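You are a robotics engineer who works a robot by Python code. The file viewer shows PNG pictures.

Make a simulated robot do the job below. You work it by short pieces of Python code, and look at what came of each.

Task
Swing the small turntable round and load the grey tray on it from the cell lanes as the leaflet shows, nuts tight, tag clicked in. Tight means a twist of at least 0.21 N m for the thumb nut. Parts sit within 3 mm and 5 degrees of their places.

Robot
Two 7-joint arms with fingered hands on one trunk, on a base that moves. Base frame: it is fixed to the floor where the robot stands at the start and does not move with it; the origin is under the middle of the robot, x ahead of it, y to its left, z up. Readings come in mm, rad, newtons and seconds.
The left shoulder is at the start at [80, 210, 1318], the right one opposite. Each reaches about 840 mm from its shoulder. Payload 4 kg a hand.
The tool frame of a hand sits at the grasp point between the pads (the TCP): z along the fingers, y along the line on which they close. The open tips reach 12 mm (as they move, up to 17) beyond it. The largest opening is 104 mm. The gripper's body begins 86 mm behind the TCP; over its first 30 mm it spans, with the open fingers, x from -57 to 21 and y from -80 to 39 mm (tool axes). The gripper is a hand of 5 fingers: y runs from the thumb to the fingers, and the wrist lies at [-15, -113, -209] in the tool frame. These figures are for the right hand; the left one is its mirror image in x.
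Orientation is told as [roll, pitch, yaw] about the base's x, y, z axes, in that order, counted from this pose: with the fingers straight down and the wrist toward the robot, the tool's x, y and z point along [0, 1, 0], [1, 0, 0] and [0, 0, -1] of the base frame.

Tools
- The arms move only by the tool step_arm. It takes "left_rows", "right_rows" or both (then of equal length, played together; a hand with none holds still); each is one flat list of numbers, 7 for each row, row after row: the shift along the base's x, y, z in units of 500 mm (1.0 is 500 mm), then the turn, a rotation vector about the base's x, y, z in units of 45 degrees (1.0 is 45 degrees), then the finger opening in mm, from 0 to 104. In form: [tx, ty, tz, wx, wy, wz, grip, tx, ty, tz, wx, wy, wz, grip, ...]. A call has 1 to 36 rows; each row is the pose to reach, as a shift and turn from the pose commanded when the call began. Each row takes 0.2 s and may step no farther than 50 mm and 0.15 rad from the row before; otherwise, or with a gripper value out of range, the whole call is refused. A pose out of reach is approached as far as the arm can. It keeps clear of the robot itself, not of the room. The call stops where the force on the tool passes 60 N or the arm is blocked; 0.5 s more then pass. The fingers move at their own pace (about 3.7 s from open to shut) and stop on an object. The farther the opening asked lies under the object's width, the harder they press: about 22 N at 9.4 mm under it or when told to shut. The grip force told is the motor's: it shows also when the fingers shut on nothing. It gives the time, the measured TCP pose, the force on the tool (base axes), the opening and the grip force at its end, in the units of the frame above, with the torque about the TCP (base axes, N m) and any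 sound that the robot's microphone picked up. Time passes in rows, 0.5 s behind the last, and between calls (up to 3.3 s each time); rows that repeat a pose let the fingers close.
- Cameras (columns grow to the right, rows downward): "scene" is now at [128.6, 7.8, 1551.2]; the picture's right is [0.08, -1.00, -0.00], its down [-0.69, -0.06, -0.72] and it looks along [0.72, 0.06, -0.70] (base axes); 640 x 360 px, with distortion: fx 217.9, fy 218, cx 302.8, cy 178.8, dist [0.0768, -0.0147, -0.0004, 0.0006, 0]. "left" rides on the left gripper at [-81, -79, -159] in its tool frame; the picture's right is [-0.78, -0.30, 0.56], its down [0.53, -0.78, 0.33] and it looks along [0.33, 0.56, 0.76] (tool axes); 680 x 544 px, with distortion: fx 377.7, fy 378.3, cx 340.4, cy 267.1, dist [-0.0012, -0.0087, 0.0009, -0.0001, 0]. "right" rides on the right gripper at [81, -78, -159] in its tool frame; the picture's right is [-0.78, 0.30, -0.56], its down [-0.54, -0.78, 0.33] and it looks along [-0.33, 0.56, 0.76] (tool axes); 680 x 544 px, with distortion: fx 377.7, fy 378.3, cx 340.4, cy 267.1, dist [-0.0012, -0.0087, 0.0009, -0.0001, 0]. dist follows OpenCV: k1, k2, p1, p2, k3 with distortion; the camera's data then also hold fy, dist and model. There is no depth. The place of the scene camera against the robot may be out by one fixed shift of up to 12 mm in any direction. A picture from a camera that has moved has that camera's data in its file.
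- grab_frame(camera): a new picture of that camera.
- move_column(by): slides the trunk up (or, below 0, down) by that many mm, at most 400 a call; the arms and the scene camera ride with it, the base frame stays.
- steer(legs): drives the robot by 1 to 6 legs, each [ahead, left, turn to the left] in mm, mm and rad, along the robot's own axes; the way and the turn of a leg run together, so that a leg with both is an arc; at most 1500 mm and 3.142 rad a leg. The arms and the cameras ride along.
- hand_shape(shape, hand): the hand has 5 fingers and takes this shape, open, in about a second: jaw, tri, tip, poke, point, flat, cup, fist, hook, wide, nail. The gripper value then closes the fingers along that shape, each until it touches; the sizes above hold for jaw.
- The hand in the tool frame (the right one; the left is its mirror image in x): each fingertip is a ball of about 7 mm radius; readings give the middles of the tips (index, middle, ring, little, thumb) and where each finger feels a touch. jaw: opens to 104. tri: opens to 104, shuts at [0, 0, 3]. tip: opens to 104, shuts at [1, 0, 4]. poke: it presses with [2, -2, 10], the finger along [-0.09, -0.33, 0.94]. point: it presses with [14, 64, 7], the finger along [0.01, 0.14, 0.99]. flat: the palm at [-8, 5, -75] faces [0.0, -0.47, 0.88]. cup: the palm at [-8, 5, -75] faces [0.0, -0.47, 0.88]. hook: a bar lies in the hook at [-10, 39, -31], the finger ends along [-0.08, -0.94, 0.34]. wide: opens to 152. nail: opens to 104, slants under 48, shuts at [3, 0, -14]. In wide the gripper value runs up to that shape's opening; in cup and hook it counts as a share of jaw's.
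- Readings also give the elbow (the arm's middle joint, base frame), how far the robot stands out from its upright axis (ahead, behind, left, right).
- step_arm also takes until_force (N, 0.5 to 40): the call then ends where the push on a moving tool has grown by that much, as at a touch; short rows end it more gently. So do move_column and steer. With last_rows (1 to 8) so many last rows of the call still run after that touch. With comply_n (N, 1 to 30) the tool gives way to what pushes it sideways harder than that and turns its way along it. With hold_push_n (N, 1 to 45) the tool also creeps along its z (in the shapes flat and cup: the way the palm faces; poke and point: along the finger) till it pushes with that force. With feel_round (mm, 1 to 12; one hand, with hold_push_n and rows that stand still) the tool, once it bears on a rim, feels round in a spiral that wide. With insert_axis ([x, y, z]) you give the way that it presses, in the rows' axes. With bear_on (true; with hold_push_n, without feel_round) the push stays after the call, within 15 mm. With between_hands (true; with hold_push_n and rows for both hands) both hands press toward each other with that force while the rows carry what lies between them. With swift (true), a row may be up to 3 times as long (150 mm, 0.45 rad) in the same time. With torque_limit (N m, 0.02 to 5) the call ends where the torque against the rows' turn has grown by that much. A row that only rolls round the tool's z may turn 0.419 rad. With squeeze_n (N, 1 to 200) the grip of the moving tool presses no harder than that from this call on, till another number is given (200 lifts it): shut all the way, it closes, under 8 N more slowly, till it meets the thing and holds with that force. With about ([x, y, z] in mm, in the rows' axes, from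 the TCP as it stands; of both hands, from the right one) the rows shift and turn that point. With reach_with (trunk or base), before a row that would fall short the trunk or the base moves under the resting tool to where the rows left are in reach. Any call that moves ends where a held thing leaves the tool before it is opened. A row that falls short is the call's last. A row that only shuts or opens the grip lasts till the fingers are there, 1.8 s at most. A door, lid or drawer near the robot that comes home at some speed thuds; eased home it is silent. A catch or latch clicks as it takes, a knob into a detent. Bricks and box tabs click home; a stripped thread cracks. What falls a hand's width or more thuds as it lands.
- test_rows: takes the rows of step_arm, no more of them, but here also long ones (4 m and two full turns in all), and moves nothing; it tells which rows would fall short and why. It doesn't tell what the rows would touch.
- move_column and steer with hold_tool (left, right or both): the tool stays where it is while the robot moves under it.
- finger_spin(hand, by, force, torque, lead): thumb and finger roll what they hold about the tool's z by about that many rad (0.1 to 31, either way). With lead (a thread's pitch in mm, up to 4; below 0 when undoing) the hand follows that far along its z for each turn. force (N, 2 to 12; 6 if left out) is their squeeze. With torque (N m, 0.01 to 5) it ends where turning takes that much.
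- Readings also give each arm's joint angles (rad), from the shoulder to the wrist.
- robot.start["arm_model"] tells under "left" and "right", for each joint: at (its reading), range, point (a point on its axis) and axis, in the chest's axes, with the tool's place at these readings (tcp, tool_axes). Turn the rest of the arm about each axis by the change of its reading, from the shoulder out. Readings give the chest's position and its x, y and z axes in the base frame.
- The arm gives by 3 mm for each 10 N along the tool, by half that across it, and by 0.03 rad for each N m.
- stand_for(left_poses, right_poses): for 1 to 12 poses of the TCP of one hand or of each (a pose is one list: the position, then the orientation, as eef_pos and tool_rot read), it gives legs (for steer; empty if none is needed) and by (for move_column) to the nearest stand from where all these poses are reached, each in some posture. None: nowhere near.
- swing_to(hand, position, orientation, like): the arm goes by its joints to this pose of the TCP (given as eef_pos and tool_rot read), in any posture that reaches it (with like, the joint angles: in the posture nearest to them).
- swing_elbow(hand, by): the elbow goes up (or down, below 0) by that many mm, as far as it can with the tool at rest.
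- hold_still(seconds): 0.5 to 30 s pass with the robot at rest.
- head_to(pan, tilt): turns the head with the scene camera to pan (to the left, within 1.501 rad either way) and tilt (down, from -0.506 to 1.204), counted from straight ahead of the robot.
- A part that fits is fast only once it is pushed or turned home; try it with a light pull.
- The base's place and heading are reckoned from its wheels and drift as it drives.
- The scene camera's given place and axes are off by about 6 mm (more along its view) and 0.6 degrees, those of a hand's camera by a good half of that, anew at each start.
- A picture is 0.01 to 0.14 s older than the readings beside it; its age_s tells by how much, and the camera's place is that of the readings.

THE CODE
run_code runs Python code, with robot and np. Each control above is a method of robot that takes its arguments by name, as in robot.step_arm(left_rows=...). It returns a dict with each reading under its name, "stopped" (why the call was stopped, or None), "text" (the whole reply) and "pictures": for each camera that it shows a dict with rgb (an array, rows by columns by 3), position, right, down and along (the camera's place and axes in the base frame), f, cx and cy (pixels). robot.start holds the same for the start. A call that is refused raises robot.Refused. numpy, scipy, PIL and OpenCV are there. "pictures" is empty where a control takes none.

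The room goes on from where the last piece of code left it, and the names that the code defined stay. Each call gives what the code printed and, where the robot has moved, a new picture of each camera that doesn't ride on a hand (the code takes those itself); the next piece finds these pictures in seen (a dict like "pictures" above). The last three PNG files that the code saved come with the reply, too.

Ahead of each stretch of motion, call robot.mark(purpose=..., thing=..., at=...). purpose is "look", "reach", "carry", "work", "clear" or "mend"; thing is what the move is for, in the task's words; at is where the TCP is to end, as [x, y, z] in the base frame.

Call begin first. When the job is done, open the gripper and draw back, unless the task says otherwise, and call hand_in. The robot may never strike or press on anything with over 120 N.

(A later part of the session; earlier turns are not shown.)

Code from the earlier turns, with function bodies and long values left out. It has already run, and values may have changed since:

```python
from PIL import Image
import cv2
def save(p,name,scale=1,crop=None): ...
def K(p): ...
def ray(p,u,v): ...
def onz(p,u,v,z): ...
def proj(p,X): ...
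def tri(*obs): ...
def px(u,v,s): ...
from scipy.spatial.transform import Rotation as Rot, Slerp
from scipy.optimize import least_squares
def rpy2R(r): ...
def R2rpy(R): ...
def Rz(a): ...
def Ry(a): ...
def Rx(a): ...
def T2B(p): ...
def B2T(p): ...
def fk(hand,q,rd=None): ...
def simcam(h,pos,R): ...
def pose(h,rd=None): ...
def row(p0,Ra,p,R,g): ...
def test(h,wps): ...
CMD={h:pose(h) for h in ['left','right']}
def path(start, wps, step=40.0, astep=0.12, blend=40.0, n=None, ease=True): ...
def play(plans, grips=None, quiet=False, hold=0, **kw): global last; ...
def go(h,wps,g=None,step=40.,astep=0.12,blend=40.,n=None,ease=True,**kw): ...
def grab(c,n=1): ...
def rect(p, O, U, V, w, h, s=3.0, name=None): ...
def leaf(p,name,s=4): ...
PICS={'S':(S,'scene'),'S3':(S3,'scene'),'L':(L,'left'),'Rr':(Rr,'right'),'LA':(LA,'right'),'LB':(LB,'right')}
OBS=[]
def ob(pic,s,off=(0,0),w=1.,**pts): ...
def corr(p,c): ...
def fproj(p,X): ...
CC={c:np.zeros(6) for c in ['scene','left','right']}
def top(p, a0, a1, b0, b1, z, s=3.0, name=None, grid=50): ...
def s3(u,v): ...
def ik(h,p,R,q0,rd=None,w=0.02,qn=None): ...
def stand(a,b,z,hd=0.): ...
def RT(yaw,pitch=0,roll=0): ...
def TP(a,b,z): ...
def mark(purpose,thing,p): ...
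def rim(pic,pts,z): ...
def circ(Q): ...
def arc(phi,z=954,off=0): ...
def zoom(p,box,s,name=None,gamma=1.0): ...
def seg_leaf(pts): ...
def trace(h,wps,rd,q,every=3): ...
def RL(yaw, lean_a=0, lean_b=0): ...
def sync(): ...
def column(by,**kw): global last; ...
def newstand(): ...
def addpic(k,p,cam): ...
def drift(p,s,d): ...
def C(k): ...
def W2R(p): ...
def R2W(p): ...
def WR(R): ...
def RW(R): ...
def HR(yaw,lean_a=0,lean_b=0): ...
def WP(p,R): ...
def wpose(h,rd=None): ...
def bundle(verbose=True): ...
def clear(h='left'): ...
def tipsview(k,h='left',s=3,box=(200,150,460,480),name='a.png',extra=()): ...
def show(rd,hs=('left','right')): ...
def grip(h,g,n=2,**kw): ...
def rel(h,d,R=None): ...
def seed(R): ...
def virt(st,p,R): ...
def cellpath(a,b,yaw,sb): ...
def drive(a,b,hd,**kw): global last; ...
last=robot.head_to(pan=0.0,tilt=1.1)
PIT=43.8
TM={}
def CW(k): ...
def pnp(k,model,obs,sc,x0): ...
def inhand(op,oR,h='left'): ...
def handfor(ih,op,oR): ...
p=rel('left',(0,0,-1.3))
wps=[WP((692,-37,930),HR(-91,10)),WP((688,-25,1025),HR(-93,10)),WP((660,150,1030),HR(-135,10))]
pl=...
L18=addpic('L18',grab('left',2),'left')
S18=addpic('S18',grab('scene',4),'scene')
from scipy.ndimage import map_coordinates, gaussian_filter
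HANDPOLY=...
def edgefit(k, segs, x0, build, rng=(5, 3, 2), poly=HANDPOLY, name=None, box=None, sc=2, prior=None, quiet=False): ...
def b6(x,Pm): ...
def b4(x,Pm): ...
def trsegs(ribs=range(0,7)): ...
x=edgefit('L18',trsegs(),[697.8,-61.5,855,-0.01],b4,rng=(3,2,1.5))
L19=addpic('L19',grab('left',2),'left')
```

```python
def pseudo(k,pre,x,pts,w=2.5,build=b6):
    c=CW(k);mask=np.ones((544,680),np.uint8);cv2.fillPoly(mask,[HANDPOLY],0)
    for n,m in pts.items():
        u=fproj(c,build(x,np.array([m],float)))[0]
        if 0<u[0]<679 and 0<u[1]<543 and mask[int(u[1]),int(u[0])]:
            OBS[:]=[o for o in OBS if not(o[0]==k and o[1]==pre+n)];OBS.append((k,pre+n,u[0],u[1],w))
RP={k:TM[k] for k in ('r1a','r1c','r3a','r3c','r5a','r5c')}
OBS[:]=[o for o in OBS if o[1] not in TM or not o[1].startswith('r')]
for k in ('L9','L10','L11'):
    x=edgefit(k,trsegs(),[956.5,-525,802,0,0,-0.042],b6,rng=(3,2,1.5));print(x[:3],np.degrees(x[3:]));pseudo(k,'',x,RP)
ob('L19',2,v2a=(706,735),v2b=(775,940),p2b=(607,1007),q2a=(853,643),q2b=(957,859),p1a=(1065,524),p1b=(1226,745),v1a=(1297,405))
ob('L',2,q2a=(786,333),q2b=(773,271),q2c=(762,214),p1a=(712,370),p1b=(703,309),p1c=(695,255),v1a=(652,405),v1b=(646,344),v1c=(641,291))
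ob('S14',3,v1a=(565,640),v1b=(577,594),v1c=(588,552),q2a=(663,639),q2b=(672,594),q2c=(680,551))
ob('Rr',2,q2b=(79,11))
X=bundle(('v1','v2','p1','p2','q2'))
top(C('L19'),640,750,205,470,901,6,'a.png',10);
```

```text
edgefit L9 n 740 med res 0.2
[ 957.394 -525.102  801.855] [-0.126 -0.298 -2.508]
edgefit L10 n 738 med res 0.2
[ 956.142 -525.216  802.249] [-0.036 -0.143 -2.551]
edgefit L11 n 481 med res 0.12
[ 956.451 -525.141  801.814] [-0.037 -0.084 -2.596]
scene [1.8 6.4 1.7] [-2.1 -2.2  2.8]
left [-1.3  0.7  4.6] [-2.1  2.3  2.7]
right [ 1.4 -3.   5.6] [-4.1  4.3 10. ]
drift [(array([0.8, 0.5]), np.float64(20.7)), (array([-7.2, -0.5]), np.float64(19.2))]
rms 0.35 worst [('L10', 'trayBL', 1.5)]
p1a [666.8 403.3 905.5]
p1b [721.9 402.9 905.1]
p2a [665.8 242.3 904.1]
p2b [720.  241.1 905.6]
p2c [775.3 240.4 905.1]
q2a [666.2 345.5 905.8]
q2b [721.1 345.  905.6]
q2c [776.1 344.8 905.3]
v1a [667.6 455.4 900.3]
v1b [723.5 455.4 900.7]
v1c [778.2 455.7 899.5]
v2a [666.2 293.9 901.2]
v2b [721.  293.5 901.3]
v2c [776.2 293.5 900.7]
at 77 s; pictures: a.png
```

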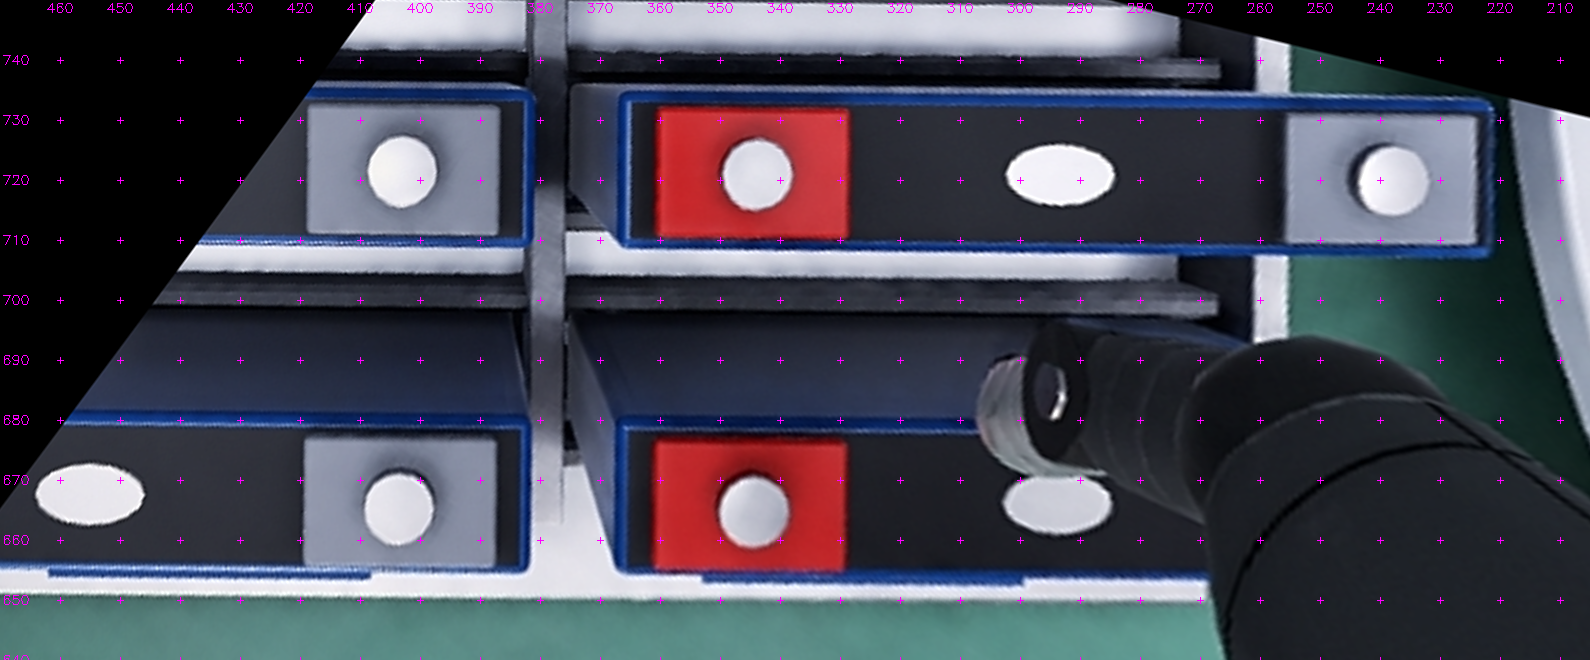

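```python
CY=-0.55
CELL={'2a':(666.2,293.7),'2b':(721.1,293.5),'2c':(776.1,293.2),'1a':(667.7,455.2),'1b':(722.8,455.0),'1c':(777.8,454.8)}
sync()
go('left',[WP((666.4,314,915),HR(-180+CY)),WP((666.4,314,893),HR(-180+CY))],step=9,blend=8)
grip('left',10,3)
print(last['left_fingertips'])
mark('carry','cell 1',W2R((677,49,948)))
go('left',[rel('left',(0,0,50))],step=14,hold=2)
L20=addpic('L20',grab('left',2),'left');save(L20,'l.png',2)
```

```text
t 78.9 stopped: None
left W [666.5 312.1 894. ] rpy [ -0.3   0.1 179.5] F [-1.  -0.8 -0.5] M [ 0.   -0.01 -0.02] w 37.4 gf 0.0 q [ 0.77  0.97 -1.98  1.15  1.47 -1.55 -2.61]
t 80.3 stopped: None
left W [666.6 312.5 893.6] rpy [ -0.3   0.1 179.3] F [-1.8 -0.2 -0.3] M [ 0.01  0.03 -0.13] w 22.7 gf 21.7 q [ 0.77  0.97 -1.98  1.14  1.47 -1.56 -2.62]
  > left_mean force: [-0.74, 0.21, 0.31]
  > left_touch: [[-6.1, 13.8, 4.5], [11.2, 13.7, 3.0], [27.0, 14.3, 0.9], -, [-0.1, -13.2, 2.2]]
  > right_mean force: [-0.11, -0.07, -0.01]
[[-5.2, 17.5, 4.4], [11.1, 18.3, 2.3], [27.5, 20.0, 1.2], [42.0, 15.4, -12.4], [-0.4, -17.6, 2.1]]
t 82.0 stopped: None
left W [666.7 314.6 944.8] rpy [ -0.2  -0.1 179.4] F [ 0.3  0.2 -8.1] M [0.06 0.02 0.01] w 20.7 gf 22.0 q [ 0.83  1.05 -1.94  1.31  1.5  -1.65 -2.53]
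  > left_mean force: [-0.28, -0.46, -8.59]
  > left_touch: [[-4.9, 13.9, 3.9], [11.4, 13.1, 3.7], [27.9, 11.6, 0.8], -, [-0.5, -12.8, 3.5]]
  > right_mean force: [-0.04, -0.41, 0.38]
at 82 s; pictures: scene, l.png
```

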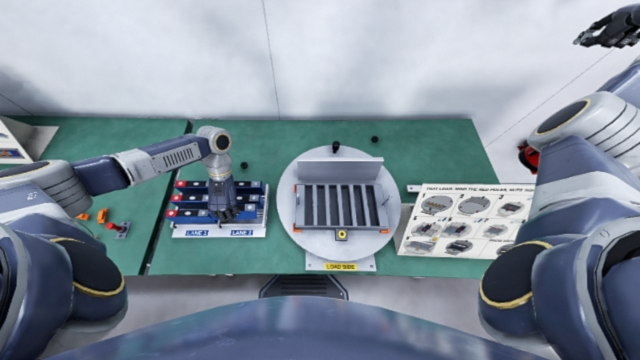

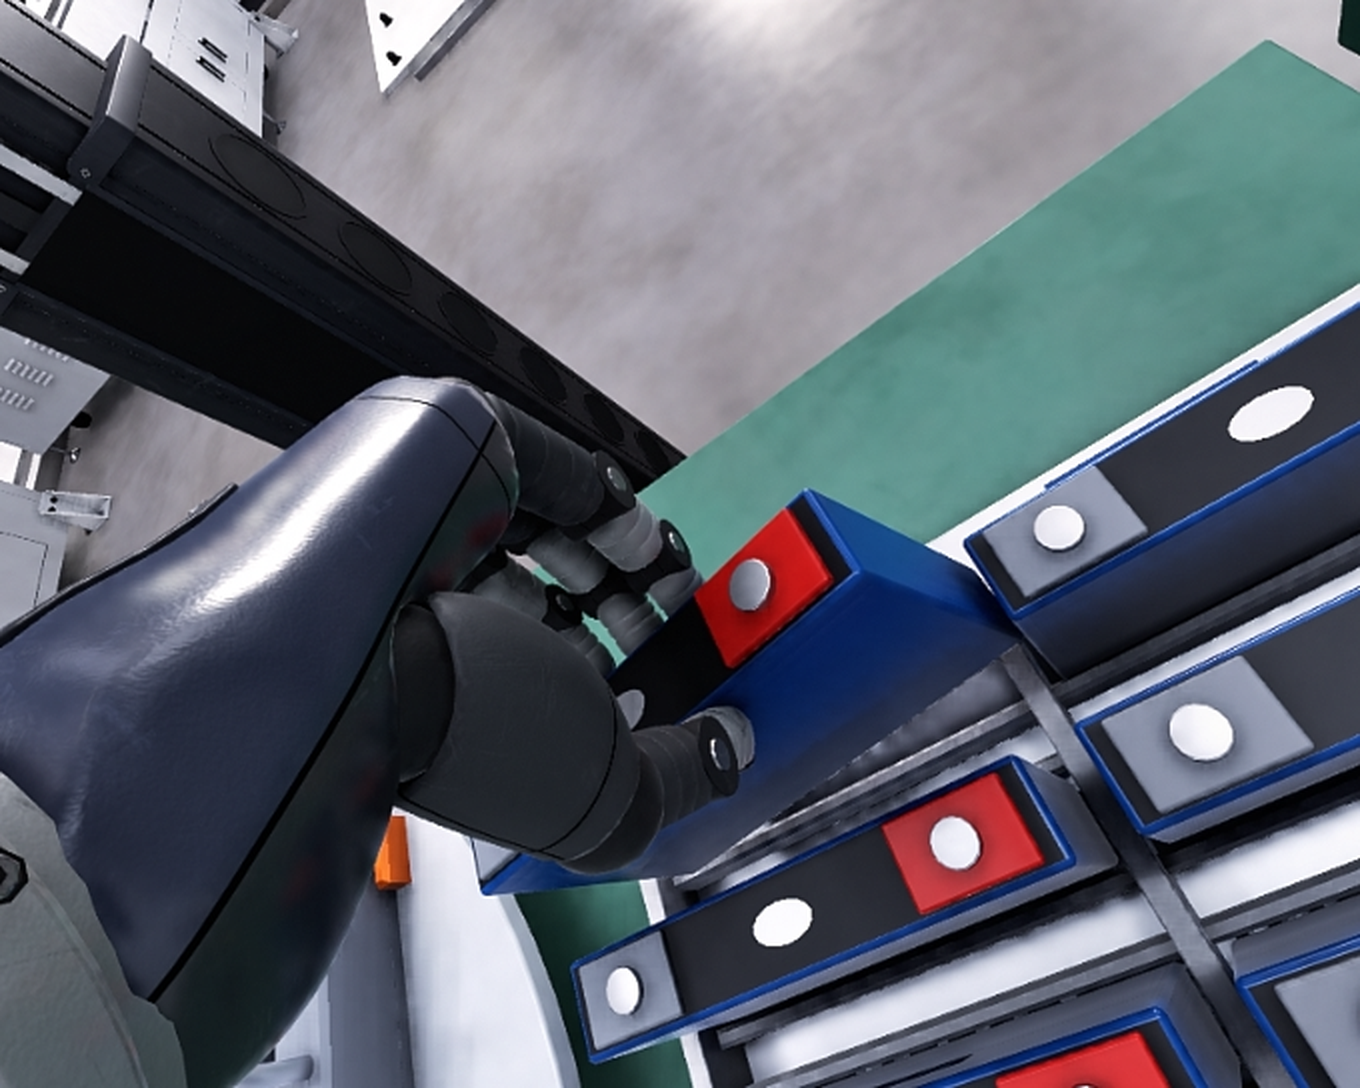

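```python
# cell frame: origin top middle, +y toward the red pole, z up
HL,HW,CH=73.2,13.2,93.
CM=dict(q=(0,51.8,4.5),tA=(-HW,HL,0),tB=(HW,HL,0),tC=(HW,-HL,0),bB=(HW,HL,-CH),bA=(-HW,HL,-CH),r1=(-10.8,67.7,1.5),r2=(10.8,67.7,1.5),r3=(10.8,35.8,1.5),r4=(-10.8,35.8,1.5))
cp,cR=pnp('L20',CM,dict(q=(750,585),tA=(806,487),tB=(861,573),tC=(480,894),r1=(786,505),r2=(833,580),r3=(729,668),r4=(694,597),bB=(1022,643)),2,[666,293,952,0,0,0])
print(inhand(cp,cR)[0],last['left_fingertips'])
zoom(L20,(220,220,540,470),5,'a.png',0.7);
```

```text
pnp [666.7 292.4 944.7] [ 9.56 -1.18  4.15] res 0.73
[22.178 -0.184  0.06 ] [[-6.1, 19.1, 3.8], [10.5, 17.7, 3.4], [27.7, 16.6, 0.2], [42.0, 15.4, -12.4], [-1.3, -17.6, 3.4]]
at 82 s; pictures: a.png
```

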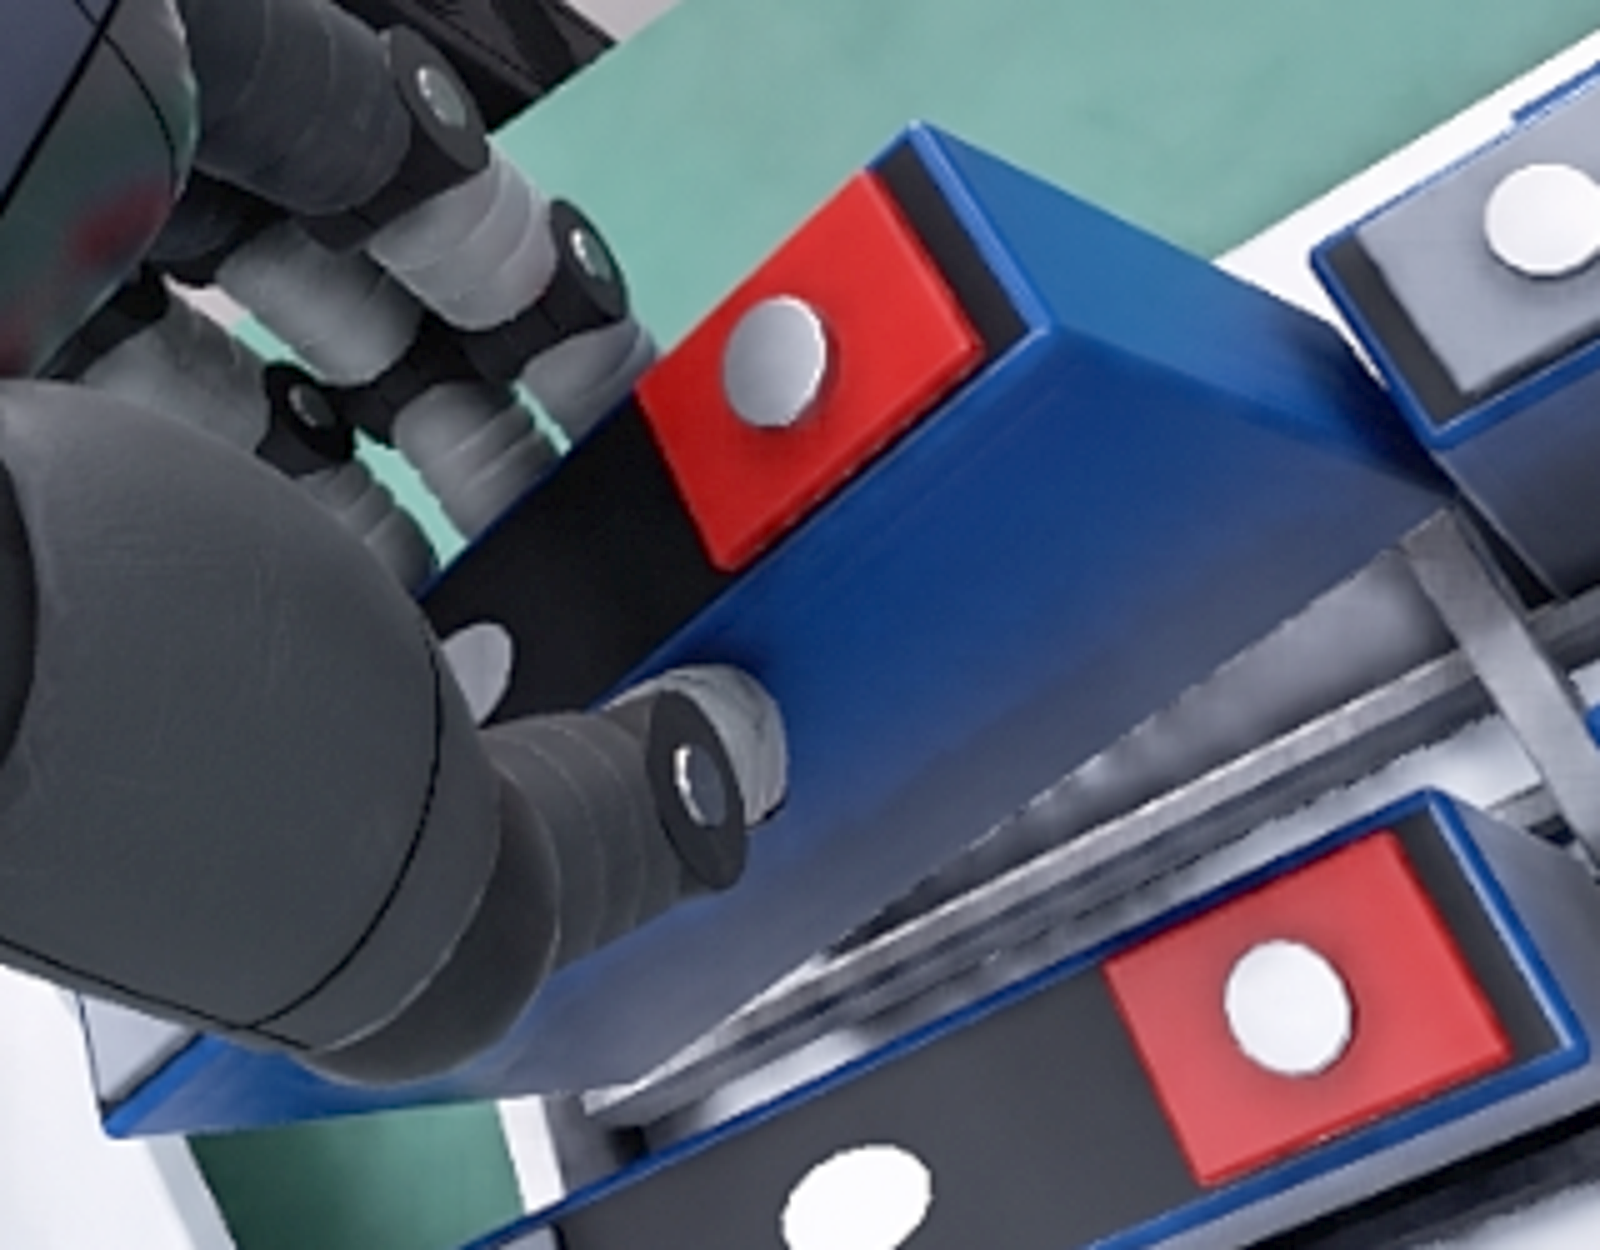

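```python
L21=addpic('L21',grab('left',2),'left')
def cellsegs(sg=1):
    # sg=+1: the red end and the +x face are toward the camera
    S_=[((-HW,HL,-.5),(-HW,20,-.5),0),((HW,HL,-CH),(HW,-HL+10,-CH),0),((-HW+.4,HL-.4,-3),(-HW+.4,HL-.4,-CH+3),0),((HW-.4,-HL+.4,-3),(HW-.4,-HL+.4,-CH+3),0),((-HW,HL,-CH),(HW,HL,-CH),0),
        ((-10.8,67.7,1.5),(10.8,67.7,1.5),0),((10.8,35.8,1.5),(-10.8,35.8,1.5),0),((HW-1.5,HL-2,0),(HW-1.5,-HL+2,0),0),((-HW+2,HL-1.5,0),(HW-2,HL-1.5,0),0)]
    f=np.array([sg,sg,1]);return [(np.array(a)*f,np.array(b)*f,s) for a,b,s in S_]
GPOLY=np.array([(0,305),(112,235),(185,183),(225,183),(310,220),(350,260),(352,290),(305,335),(322,360),(360,348),(380,365),(375,400),(310,442),(210,420),(160,485),(100,544),(0,544)],np.int32)
for k in ('L20','L21'):
    x=edgefit(k,cellsegs(),np.r_[cp,Rot.from_matrix(cR).as_rotvec()],b6,rng=(4,3,2),poly=GPOLY,name='a.png',box=(220,220,540,470),sc=4);print(x[:3],np.degrees(x[3:]))
```

```text
edgefit L20 n 174 med res 0.24
[668.797 293.788 949.336] [ 9.763 -0.127  4.179]
edgefit L21 n 174 med res 0.25
[668.813 293.805 949.376] [ 9.748 -0.12   4.178]
at 82 s; pictures: a.png
```

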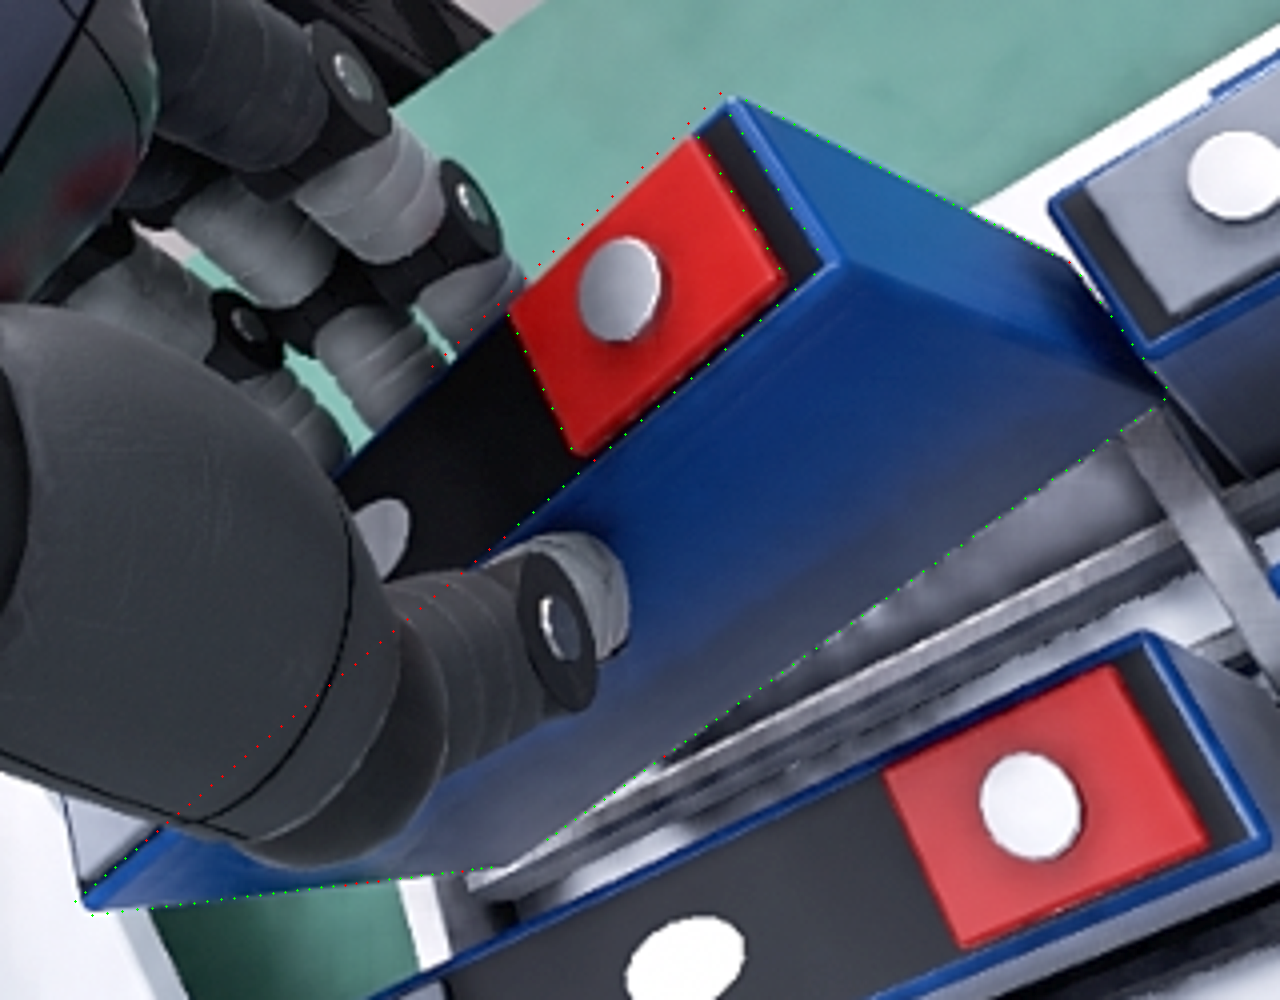

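```python
mark('mend','cell 1',W2R((666,314,894)))
sync()
cR=Rot.from_rotvec(np.radians([9.7,-0.3,4.2])).as_matrix();cp=np.array([668.2,293.4,948.2])
print('low corner',cp+cR@[0,-HL,-CH],'high',cp+cR@[0,HL,-CH])
hp,hR=wpose('left');D=Rz(np.radians(-4.5))
for c in ([0,-HL,-CH],[0,HL,-CH],[0,0,0]): print(D@(cp+cR@c-hp)+hp)
```

```text
low corner [673.477 237.115 844.222] high [662.741 381.031 868.839]
[667.378 236.823 844.222]
[667.967 381.137 868.839]
[666.533 293.348 948.2  ]
at 82 s; pictures: none, as the robot has not moved
```

```python
go('left',[WP((666.0,313.5,930),D@hR)],step=6,astep=0.03)
go('left',[WP((666.0,313.5,893),D@hR)],step=4,ease=False,until_force=14)
L22=addpic('L22',grab('left',2),'left');save(L22,'l.png',1.5)
```

```text
t 83.3 stopped: None
left W [666.4 313.4 929.6] rpy [ -0.2  -0.1 174.9] F [ 0.1 -0.5 -7.9] M [0.04 0.02 0.02] w 20.7 gf 21.8 q [ 0.79  1.04 -1.98  1.28  1.48 -1.62 -2.59]
  > left_touch: [[-5.2, 14.6, 4.0], [9.5, 13.2, 3.5], [26.8, 12.5, 1.7], -, [0.3, -13.3, 3.7]]
t 85.3 stopped: stopped in row 8 (left hand): the force on the tool changed by as much as was asked; the commanded pose now lies on the row's line, as far along as the tool got
left W [667.  313.7 913.5] rpy [ -0.2  -0.2 174.9] F [-0.4 -1.2 -5.9] M [0.04 0.08 0.06] w 20.9 gf 22.1 q [ 0.77  1.   -1.98  1.22  1.46 -1.6  -2.62]
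  > left_touch: [[-6.3, 14.5, 4.5], [9.4, 13.1, 3.1], [26.6, 11.8, 0.5], -, [0.1, -13.1, 3.1]]
  > stopped in row 8 (left hand): the force on the tool changed by as much as was asked; the commanded pose now lies on the row's line, as far along as the tool got
at 85 s; pictures: scene, l.png
```

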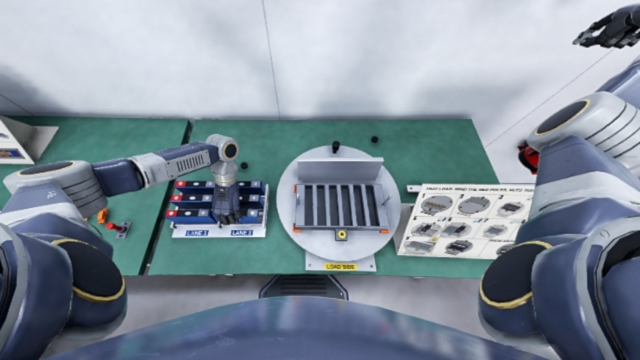

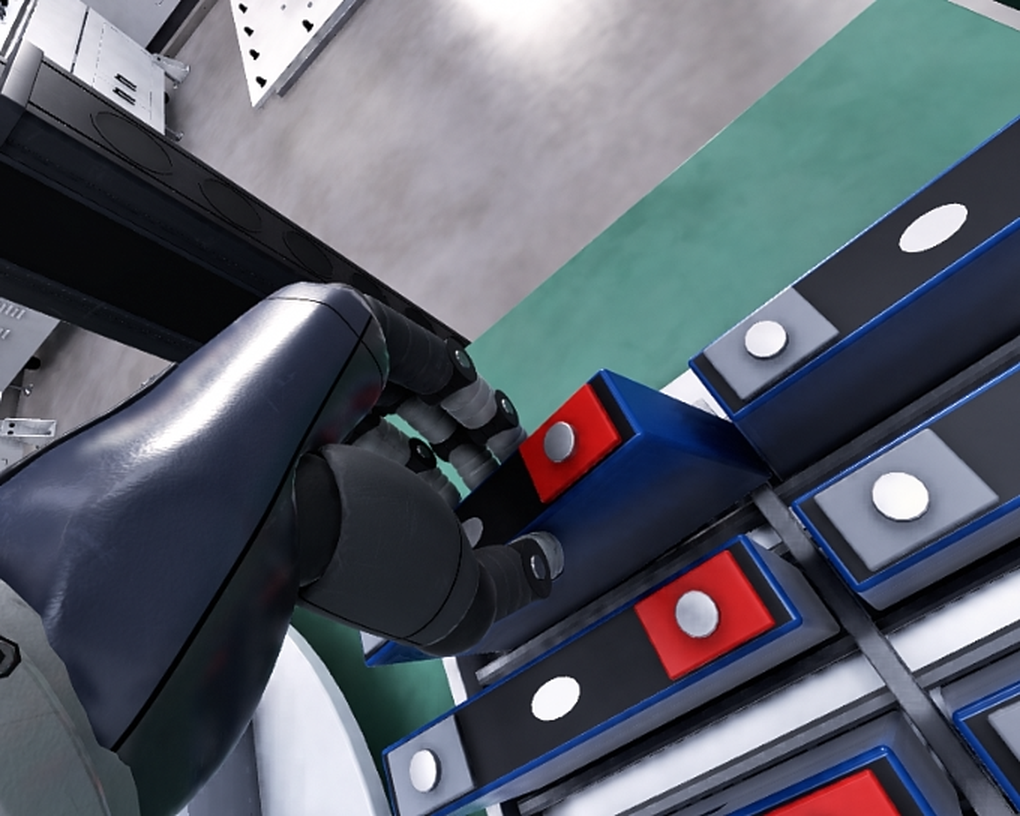

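```python
def T3(*o): 
    r=tri(*[(CW(k),*px(u,v,s)) for k,u,v,s in o]);return r
print('rail',T3(('R4',262,158,2),('L',961,153,2),('Rr',349,220,2)),T3(('R4',40,468,2),('L',1032,338,2),('Rr',123,330,2)),T3(('R4',277,168,2),('L',971,149,2),('Rr',356,228,2)))
x=edgefit('L22',cellsegs(),np.r_[666.5,292.5,917,np.radians([10,-.3,-.4])],b6,rng=(5,3,2),poly=GPOLY,prior=lambda x:np.array([(x[2]-917)/2]));print(x[:3],np.degrees(x[3:]))
print(b6(x,np.array([[0,-HL,-CH],[0,HL,-CH]])))
Image.fromarray(np.hstack([top(CW_,620,800,335,415,837,5,None,10) for CW_ in (C('L19'),C('L22'),C('L'))])).save('a.png')
```

```text
rail (array([804.1, 214.2, 838.3]), [0.5, 0.3, 0.6]) (array([635.4, 216.8, 835.6]), [0.5, 0.5, 0.5]) (array([804.2, 207.4, 837.1]), [0.4, 0.5, 0.6])
edgefit L22 n 152 med res 0.35
[665.532 291.913 916.961] [11.739 -0.647 -2.051]
[[664.398 239.188 811.008]
 [669.432 382.433 840.815]]
at 85 s; pictures: a.png
```

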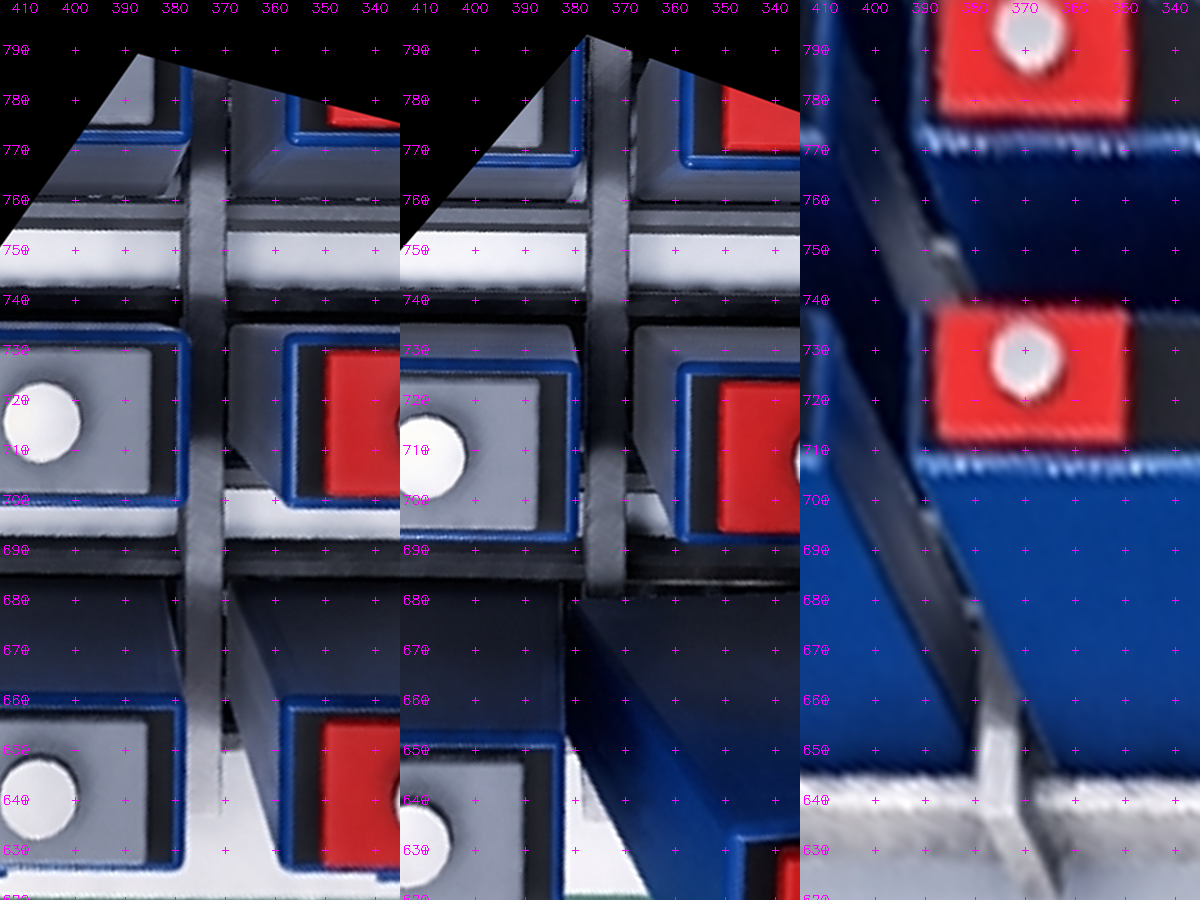

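```python
sync();Rh=D@hR
go('left',[WP((666.8,313,912),Rh),WP((666.8,298.5,909),Rh),WP((666.8,301,905),Rh),WP((666.8,313.5,893),Rh)],step=2.5,blend=1,ease=False,until_force=16)
L23=addpic('L23',grab('left',2),'left');save(L23,'l.png',1.5)
```

```text
t 88.9 stopped: None
left W [666.5 310.3 894.7] rpy [  0.2  -0.1 175.1] F [ 1.1 -0.6  1.1] M [-0.12  0.05  0.07] w 20.9 gf 22.4 q [ 0.75  0.97 -1.98  1.15  1.44 -1.57 -2.66]
  > left_touch: [[-8.6, 14.1, 3.6], [9.7, 13.5, 3.1], [27.6, 11.8, -0.3], -, [-0.4, -12.7, 3.4]]
at 89 s; pictures: scene, l.png
```

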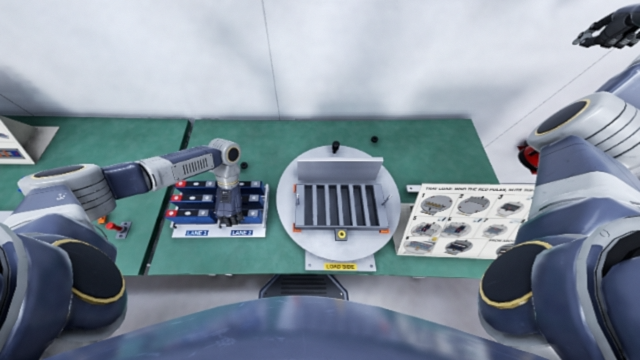

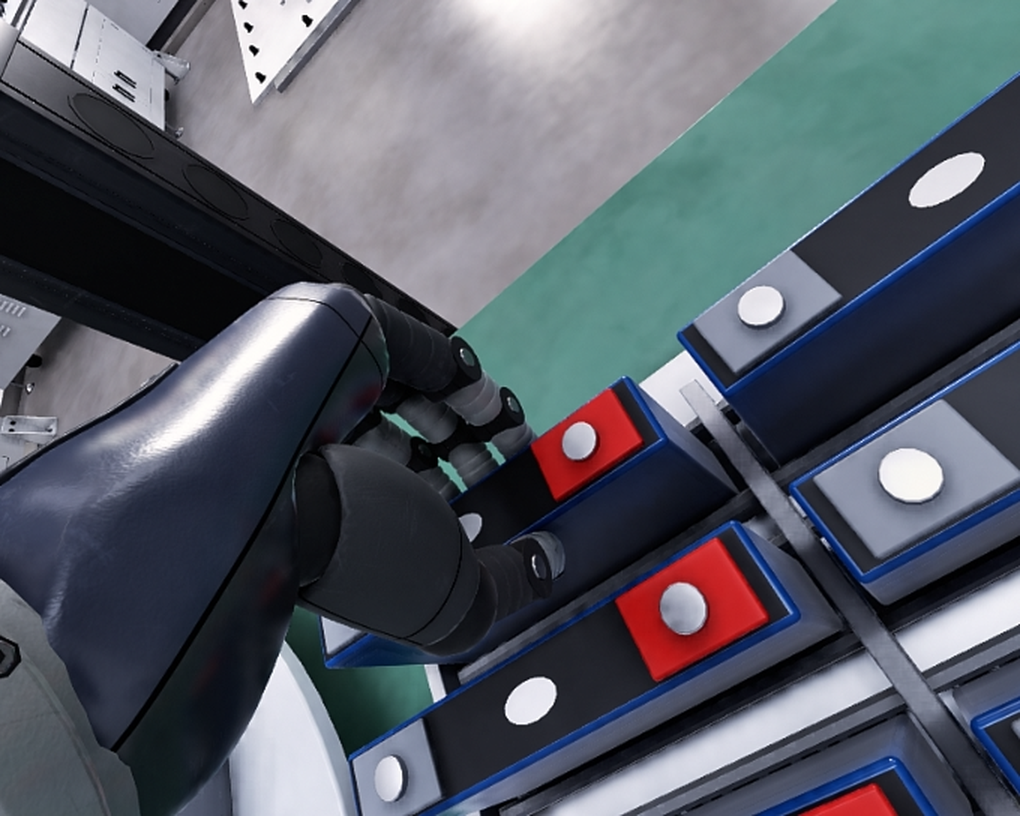

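```python
def toolcam(h='left'):
    c=corr(simcam(h,np.zeros(3),np.eye(3)),CC[h]);return c
tc=toolcam()
def onx(u,v,x,s=2):
    o,d=ray(tc,*px(u,v,s));return (o+d*(x-o[0])/d[0]).round(1)
print(tc['position'])
for x_ in (-14,-10,-6): print('IP',onx(716,751,x_),onx(731,795,x_),onx(750,853,x_),onx(763,880,x_))
for x_ in (-18,-16,-14): print('DIP',onx(675,542,x_),onx(672,519,x_),onx(654,486,x_),'PIP',onx(616,478,x_-3),onx(612,462,x_-3))
# side view: rectify onto tool plane x=0
def side(k,x0,s=8):
    p=dict(tc);p['rgb']=(255*(PICS[k][0]['rgb']/255.)**.55).astype(np.uint8)
    im=rect(p,np.array([x0,-70,-80.]),np.array([0,1.,0]),np.array([0,0,1.]),140,100,s).copy()
    for y in range(-70,70,10):
        cv2.putText(im,str(y),((y+70)*s-10,12),0,.4,(255,0,255),1)
        for z in range(-80,20,10):
            cv2.drawMarker(im,((y+70)*s,(z+80)*s),(255,0,255),0,7,1);cv2.putText(im,str(z),(2,(z+80)*s),0,.4,(255,0,255),1)
    return im
Image.fromarray(np.vstack([side('L20',0),side('L20',-8)])).save('a.png')
```

```text
[ -78.781  -76.556 -155.307]
IP [-14.  -31.2 -28.9] [-14.  -39.8 -29. ] [-14.  -50.3 -29.4] [-14.  -54.9 -28.1]
IP [-10.  -28.4 -21.1] [-10.  -37.5 -21.2] [-10.  -48.7 -21.6] [-10.  -53.6 -20.2]
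IP [ -6.  -25.6 -13.3] [ -6.  -35.2 -13.4] [ -6.  -47.  -13.8] [ -6.  -52.2 -12.4]
DIP [-18.   19.6 -21.6] [-18.   27.9 -18.5] [-18.   37.1 -21.6] PIP [-21.   25.3 -44.9] [-21.   30.3 -44.3]
DIP [-16.   22.8 -17.2] [-16.   31.4 -14. ] [-16.   40.9 -17.2] PIP [-19.   28.8 -41.1] [-19.   34.  -40.5]
DIP [-14.   25.9 -12.8] [-14.   34.8  -9.5] [-14.   44.6 -12.8] PIP [-17.   32.3 -37.3] [-17.   37.7 -36.6]
at 89 s; pictures: a.png
```

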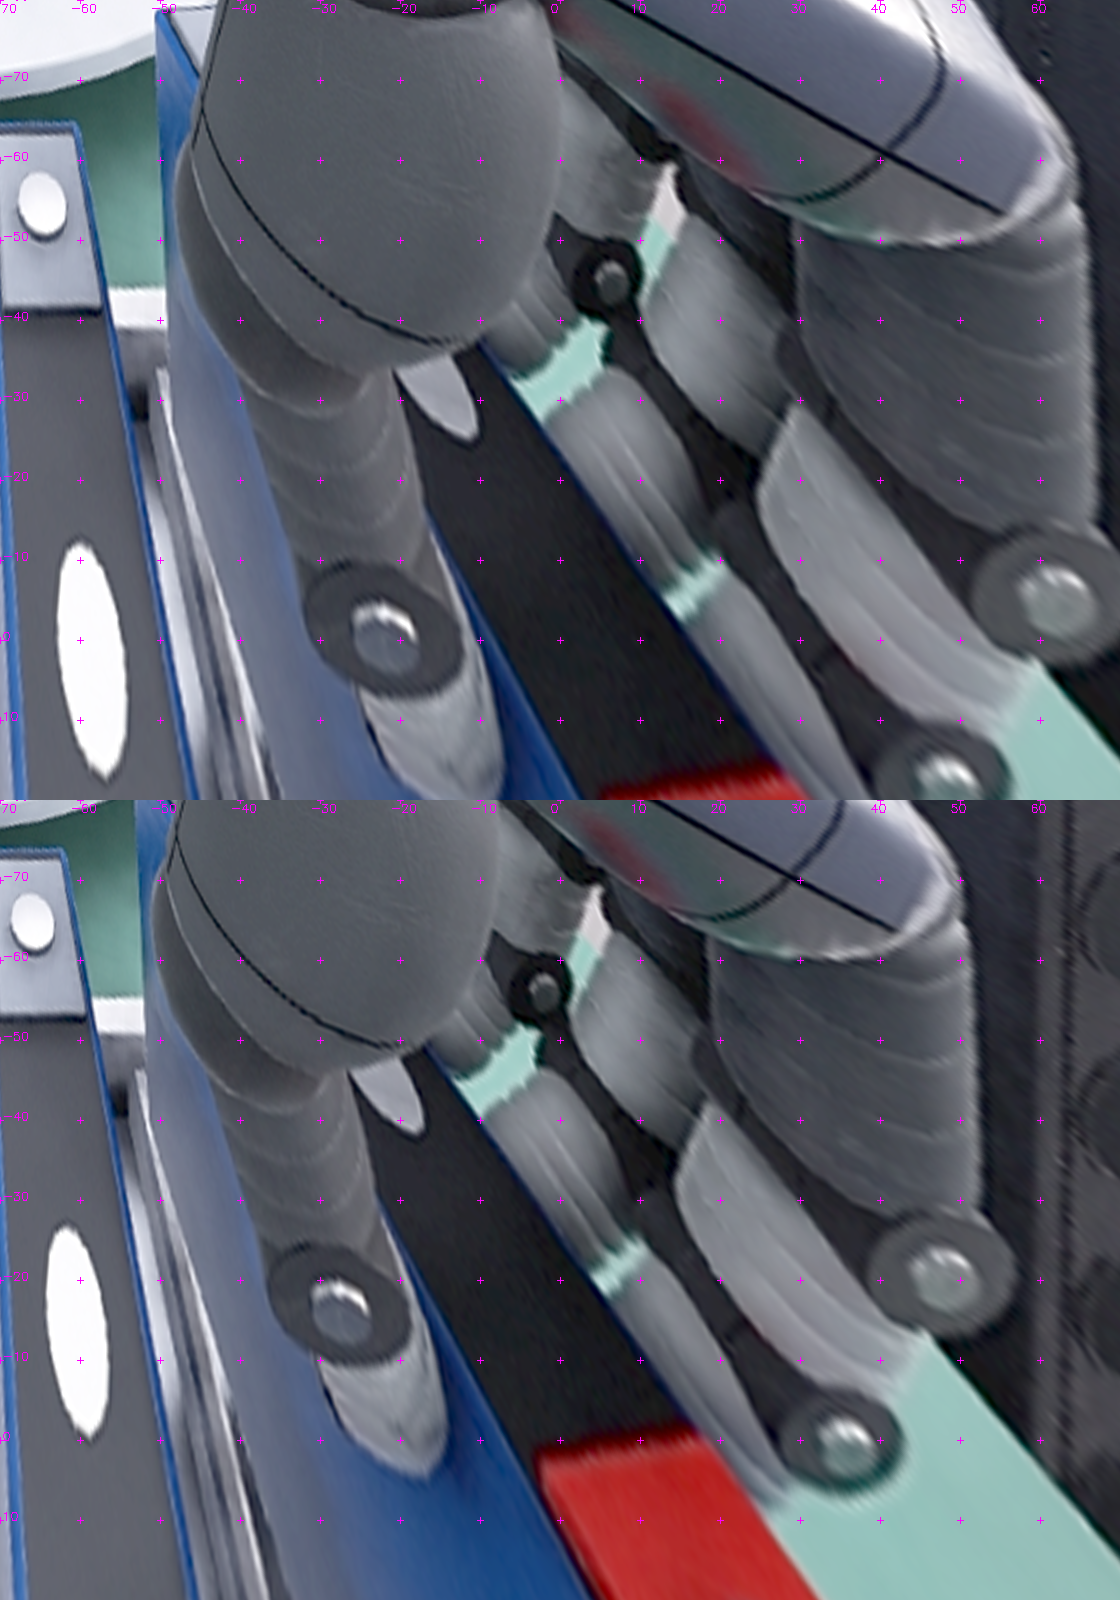

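```python
def CG(yaw,lean=0,tw=4.7):
    # cell grip: lean about the closing line toward the little finger, with the fingers' twist allowed for
    return HR(yaw)@Ry(-np.radians(lean))@Rz(np.radians(tw))
print(CG(-180,30)@[15,-113,-209],np.degrees(R2rpy(CG(-180,0))))
R1=CG(-180+CY,30);R1p=CG(-90+CY,30)
print(test('left',[WP((666,288,891),R1),WP((666,288,960),R1),WP((666,288,1020),R1),WP((690,170,1090),CG(-135,30)),WP((702,50,1090),R1p),WP((702,50,945),R1p)]))
print(test('left',[WP((666,288,891),R1),WP((666,288,1020),R1),WP((690,170,1090),CG(-135,40)),WP((702,-170,1070),CG(-90,40)),WP((702,-170,945),CG(-90,40))]))
```

```text
[ 111.391 -125.465  168.895] [  0.    0.  175.3]
every row is in reach
left fingertips at the last pose, as now bent (base frame): [[683.0, -144.0, 942.0], [698.0, -150.0, 934.0], [713.0, -154.0, 929.0], [731.0, -160.0, 931.0], [702.0, -112.0, 938.0]]
left hand would fall short: row 5 (row 5: joint 4 at its end (1 is at the shoulder); short by 104.0 mm and 0.0 rad; the last pose is in reach with the trunk moved by -150.0 mm; with reach_with the robot looks for a place from which the rows are in reach)
left fingertips at the last pose, as now bent (base frame): [[625.0, -356.0, 944.0], [638.0, -361.0, 933.0], [652.0, -365.0, 925.0], [670.0, -371.0, 924.0], [643.0, -324.0, 938.0]]
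at 89 s; pictures: scene
```

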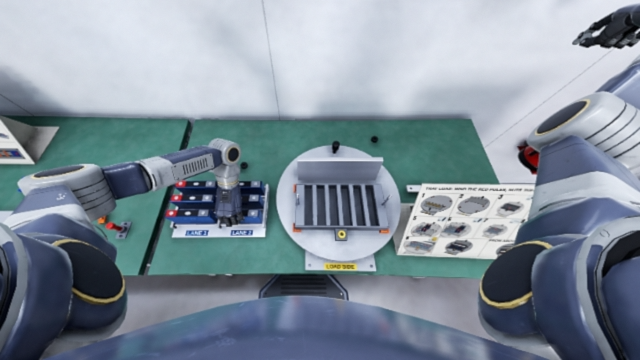

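```python
x=edgefit('L23',cellsegs(),np.r_[666.5,291,901,-0.01],b4,rng=(6,4,3,2),poly=GPOLY,prior=lambda x:np.array([(x[2]-901)/.3]));print(x[:3],np.degrees(x[3:]))
sync()
pl=[CMD['left']]*2+path(CMD['left'],[WP((x[0],x[1]-5,891),R1)],step=10,astep=0.11)
play({'left':pl},{'left':36})
L24=addpic('L24',grab('left',2),'left');save(L24,'l.png',1.5)
top(C('L24'),640,750,205,470,901,5,'a.png',10);
```

```text
edgefit L23 n 140 med res 0.35
[667.271 292.52  901.004] [-0.463]
t 93.0 stopped: None
left W [665.6 290.  888.1] rpy [-30.1  -2.3 175.3] F [-0.9 -0.1  0.9] M [-0.   -0.03  0.04] w 34.6 gf 0.0 q [ 0.28  0.89 -1.95  0.88  1.35 -1.73 -2.22]
  > left_touch: [-, -, -, -, [0.3, -42.8, -16.0]]
at 93 s; pictures: scene, l.png, a.png
```

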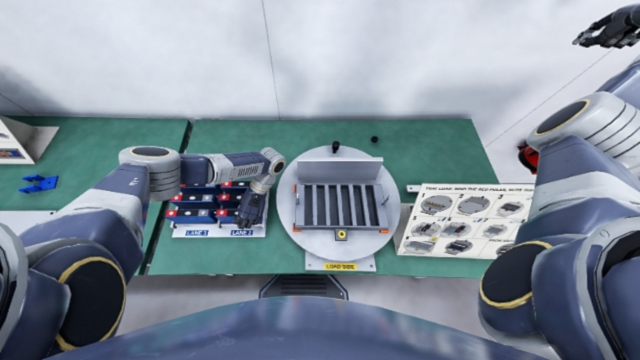

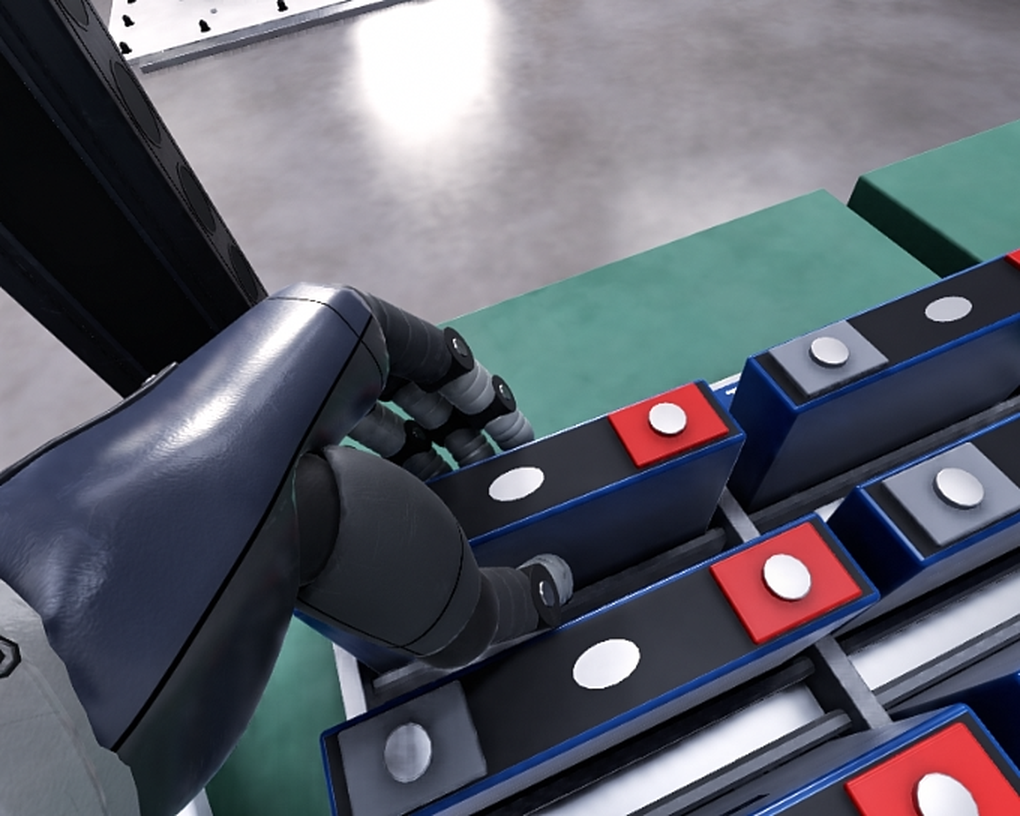

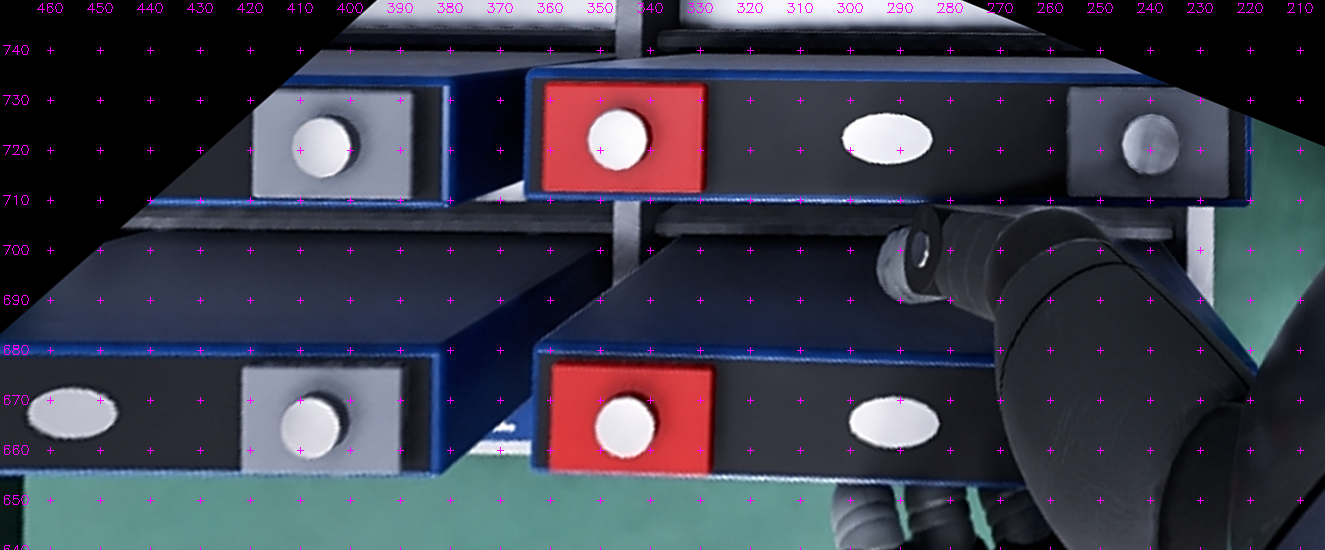

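```python
sync()
g=WP((665.8,286,891),R1)
play({'left':[g,g,g,g]},{'left':[34,8,8,8]})
mark('carry','cell 1',W2R((702,50,945)))
go('left',[rel('left',(0,0,22))],step=8,hold=2)
L25=addpic('L25',grab('left',2),'left')
x=edgefit('L25',cellsegs(),np.r_[665.8,291.2,923,0,0,-0.01],b6,rng=(8,5,3,2),poly=GPOLY,name='a.png',box=(180,220,540,470),sc=4);print(x[:3],np.degrees(x[3:]))
```

```text
t 94.6 stopped: None
left W [665.9 286.7 889.2] rpy [-30.1  -2.6 175.1] F [-0.6  0.9 -0.7] M [ 0.04  0.08 -0.09] w 22.0 gf 22.0 q [ 0.26  0.89 -1.94  0.88  1.35 -1.74 -2.22]
  > left_mean force: [-0.34, 0.99, 0.13]
  > left_touch: [[-5.9, 14.6, 3.7], [11.5, 14.3, 4.4], [27.8, 12.5, -0.1], [42.8, 12.2, -11.6], [-0.4, -13.0, 1.4]]
  > right_mean force: [-0.19, 0.18, -0.12]
t 96.7 stopped: None
left W [666.6 286.  911. ] rpy [-30.1  -2.3 175.2] F [ 1.1  1.  -8. ] M [ 0.04 -0.02  0.02] w 21.1 gf 22.9 q [ 0.31  0.94 -1.95  0.98  1.38 -1.77 -2.17]
  > left_mean force: [0.06, 0.34, -8.19]
  > left_touch: [[-5.9, 15.0, 4.2], [11.1, 13.6, 4.0], [27.8, 11.8, 1.1], -, [0.9, -13.0, 1.4]]
  > right_mean force: [-0.04, -0.12, 0.07]
edgefit L25 n 140 med res 0.34
[665.879 290.498 922.252] [-0.479 -1.747 -0.523]
at 97 s; pictures: scene, a.png
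```

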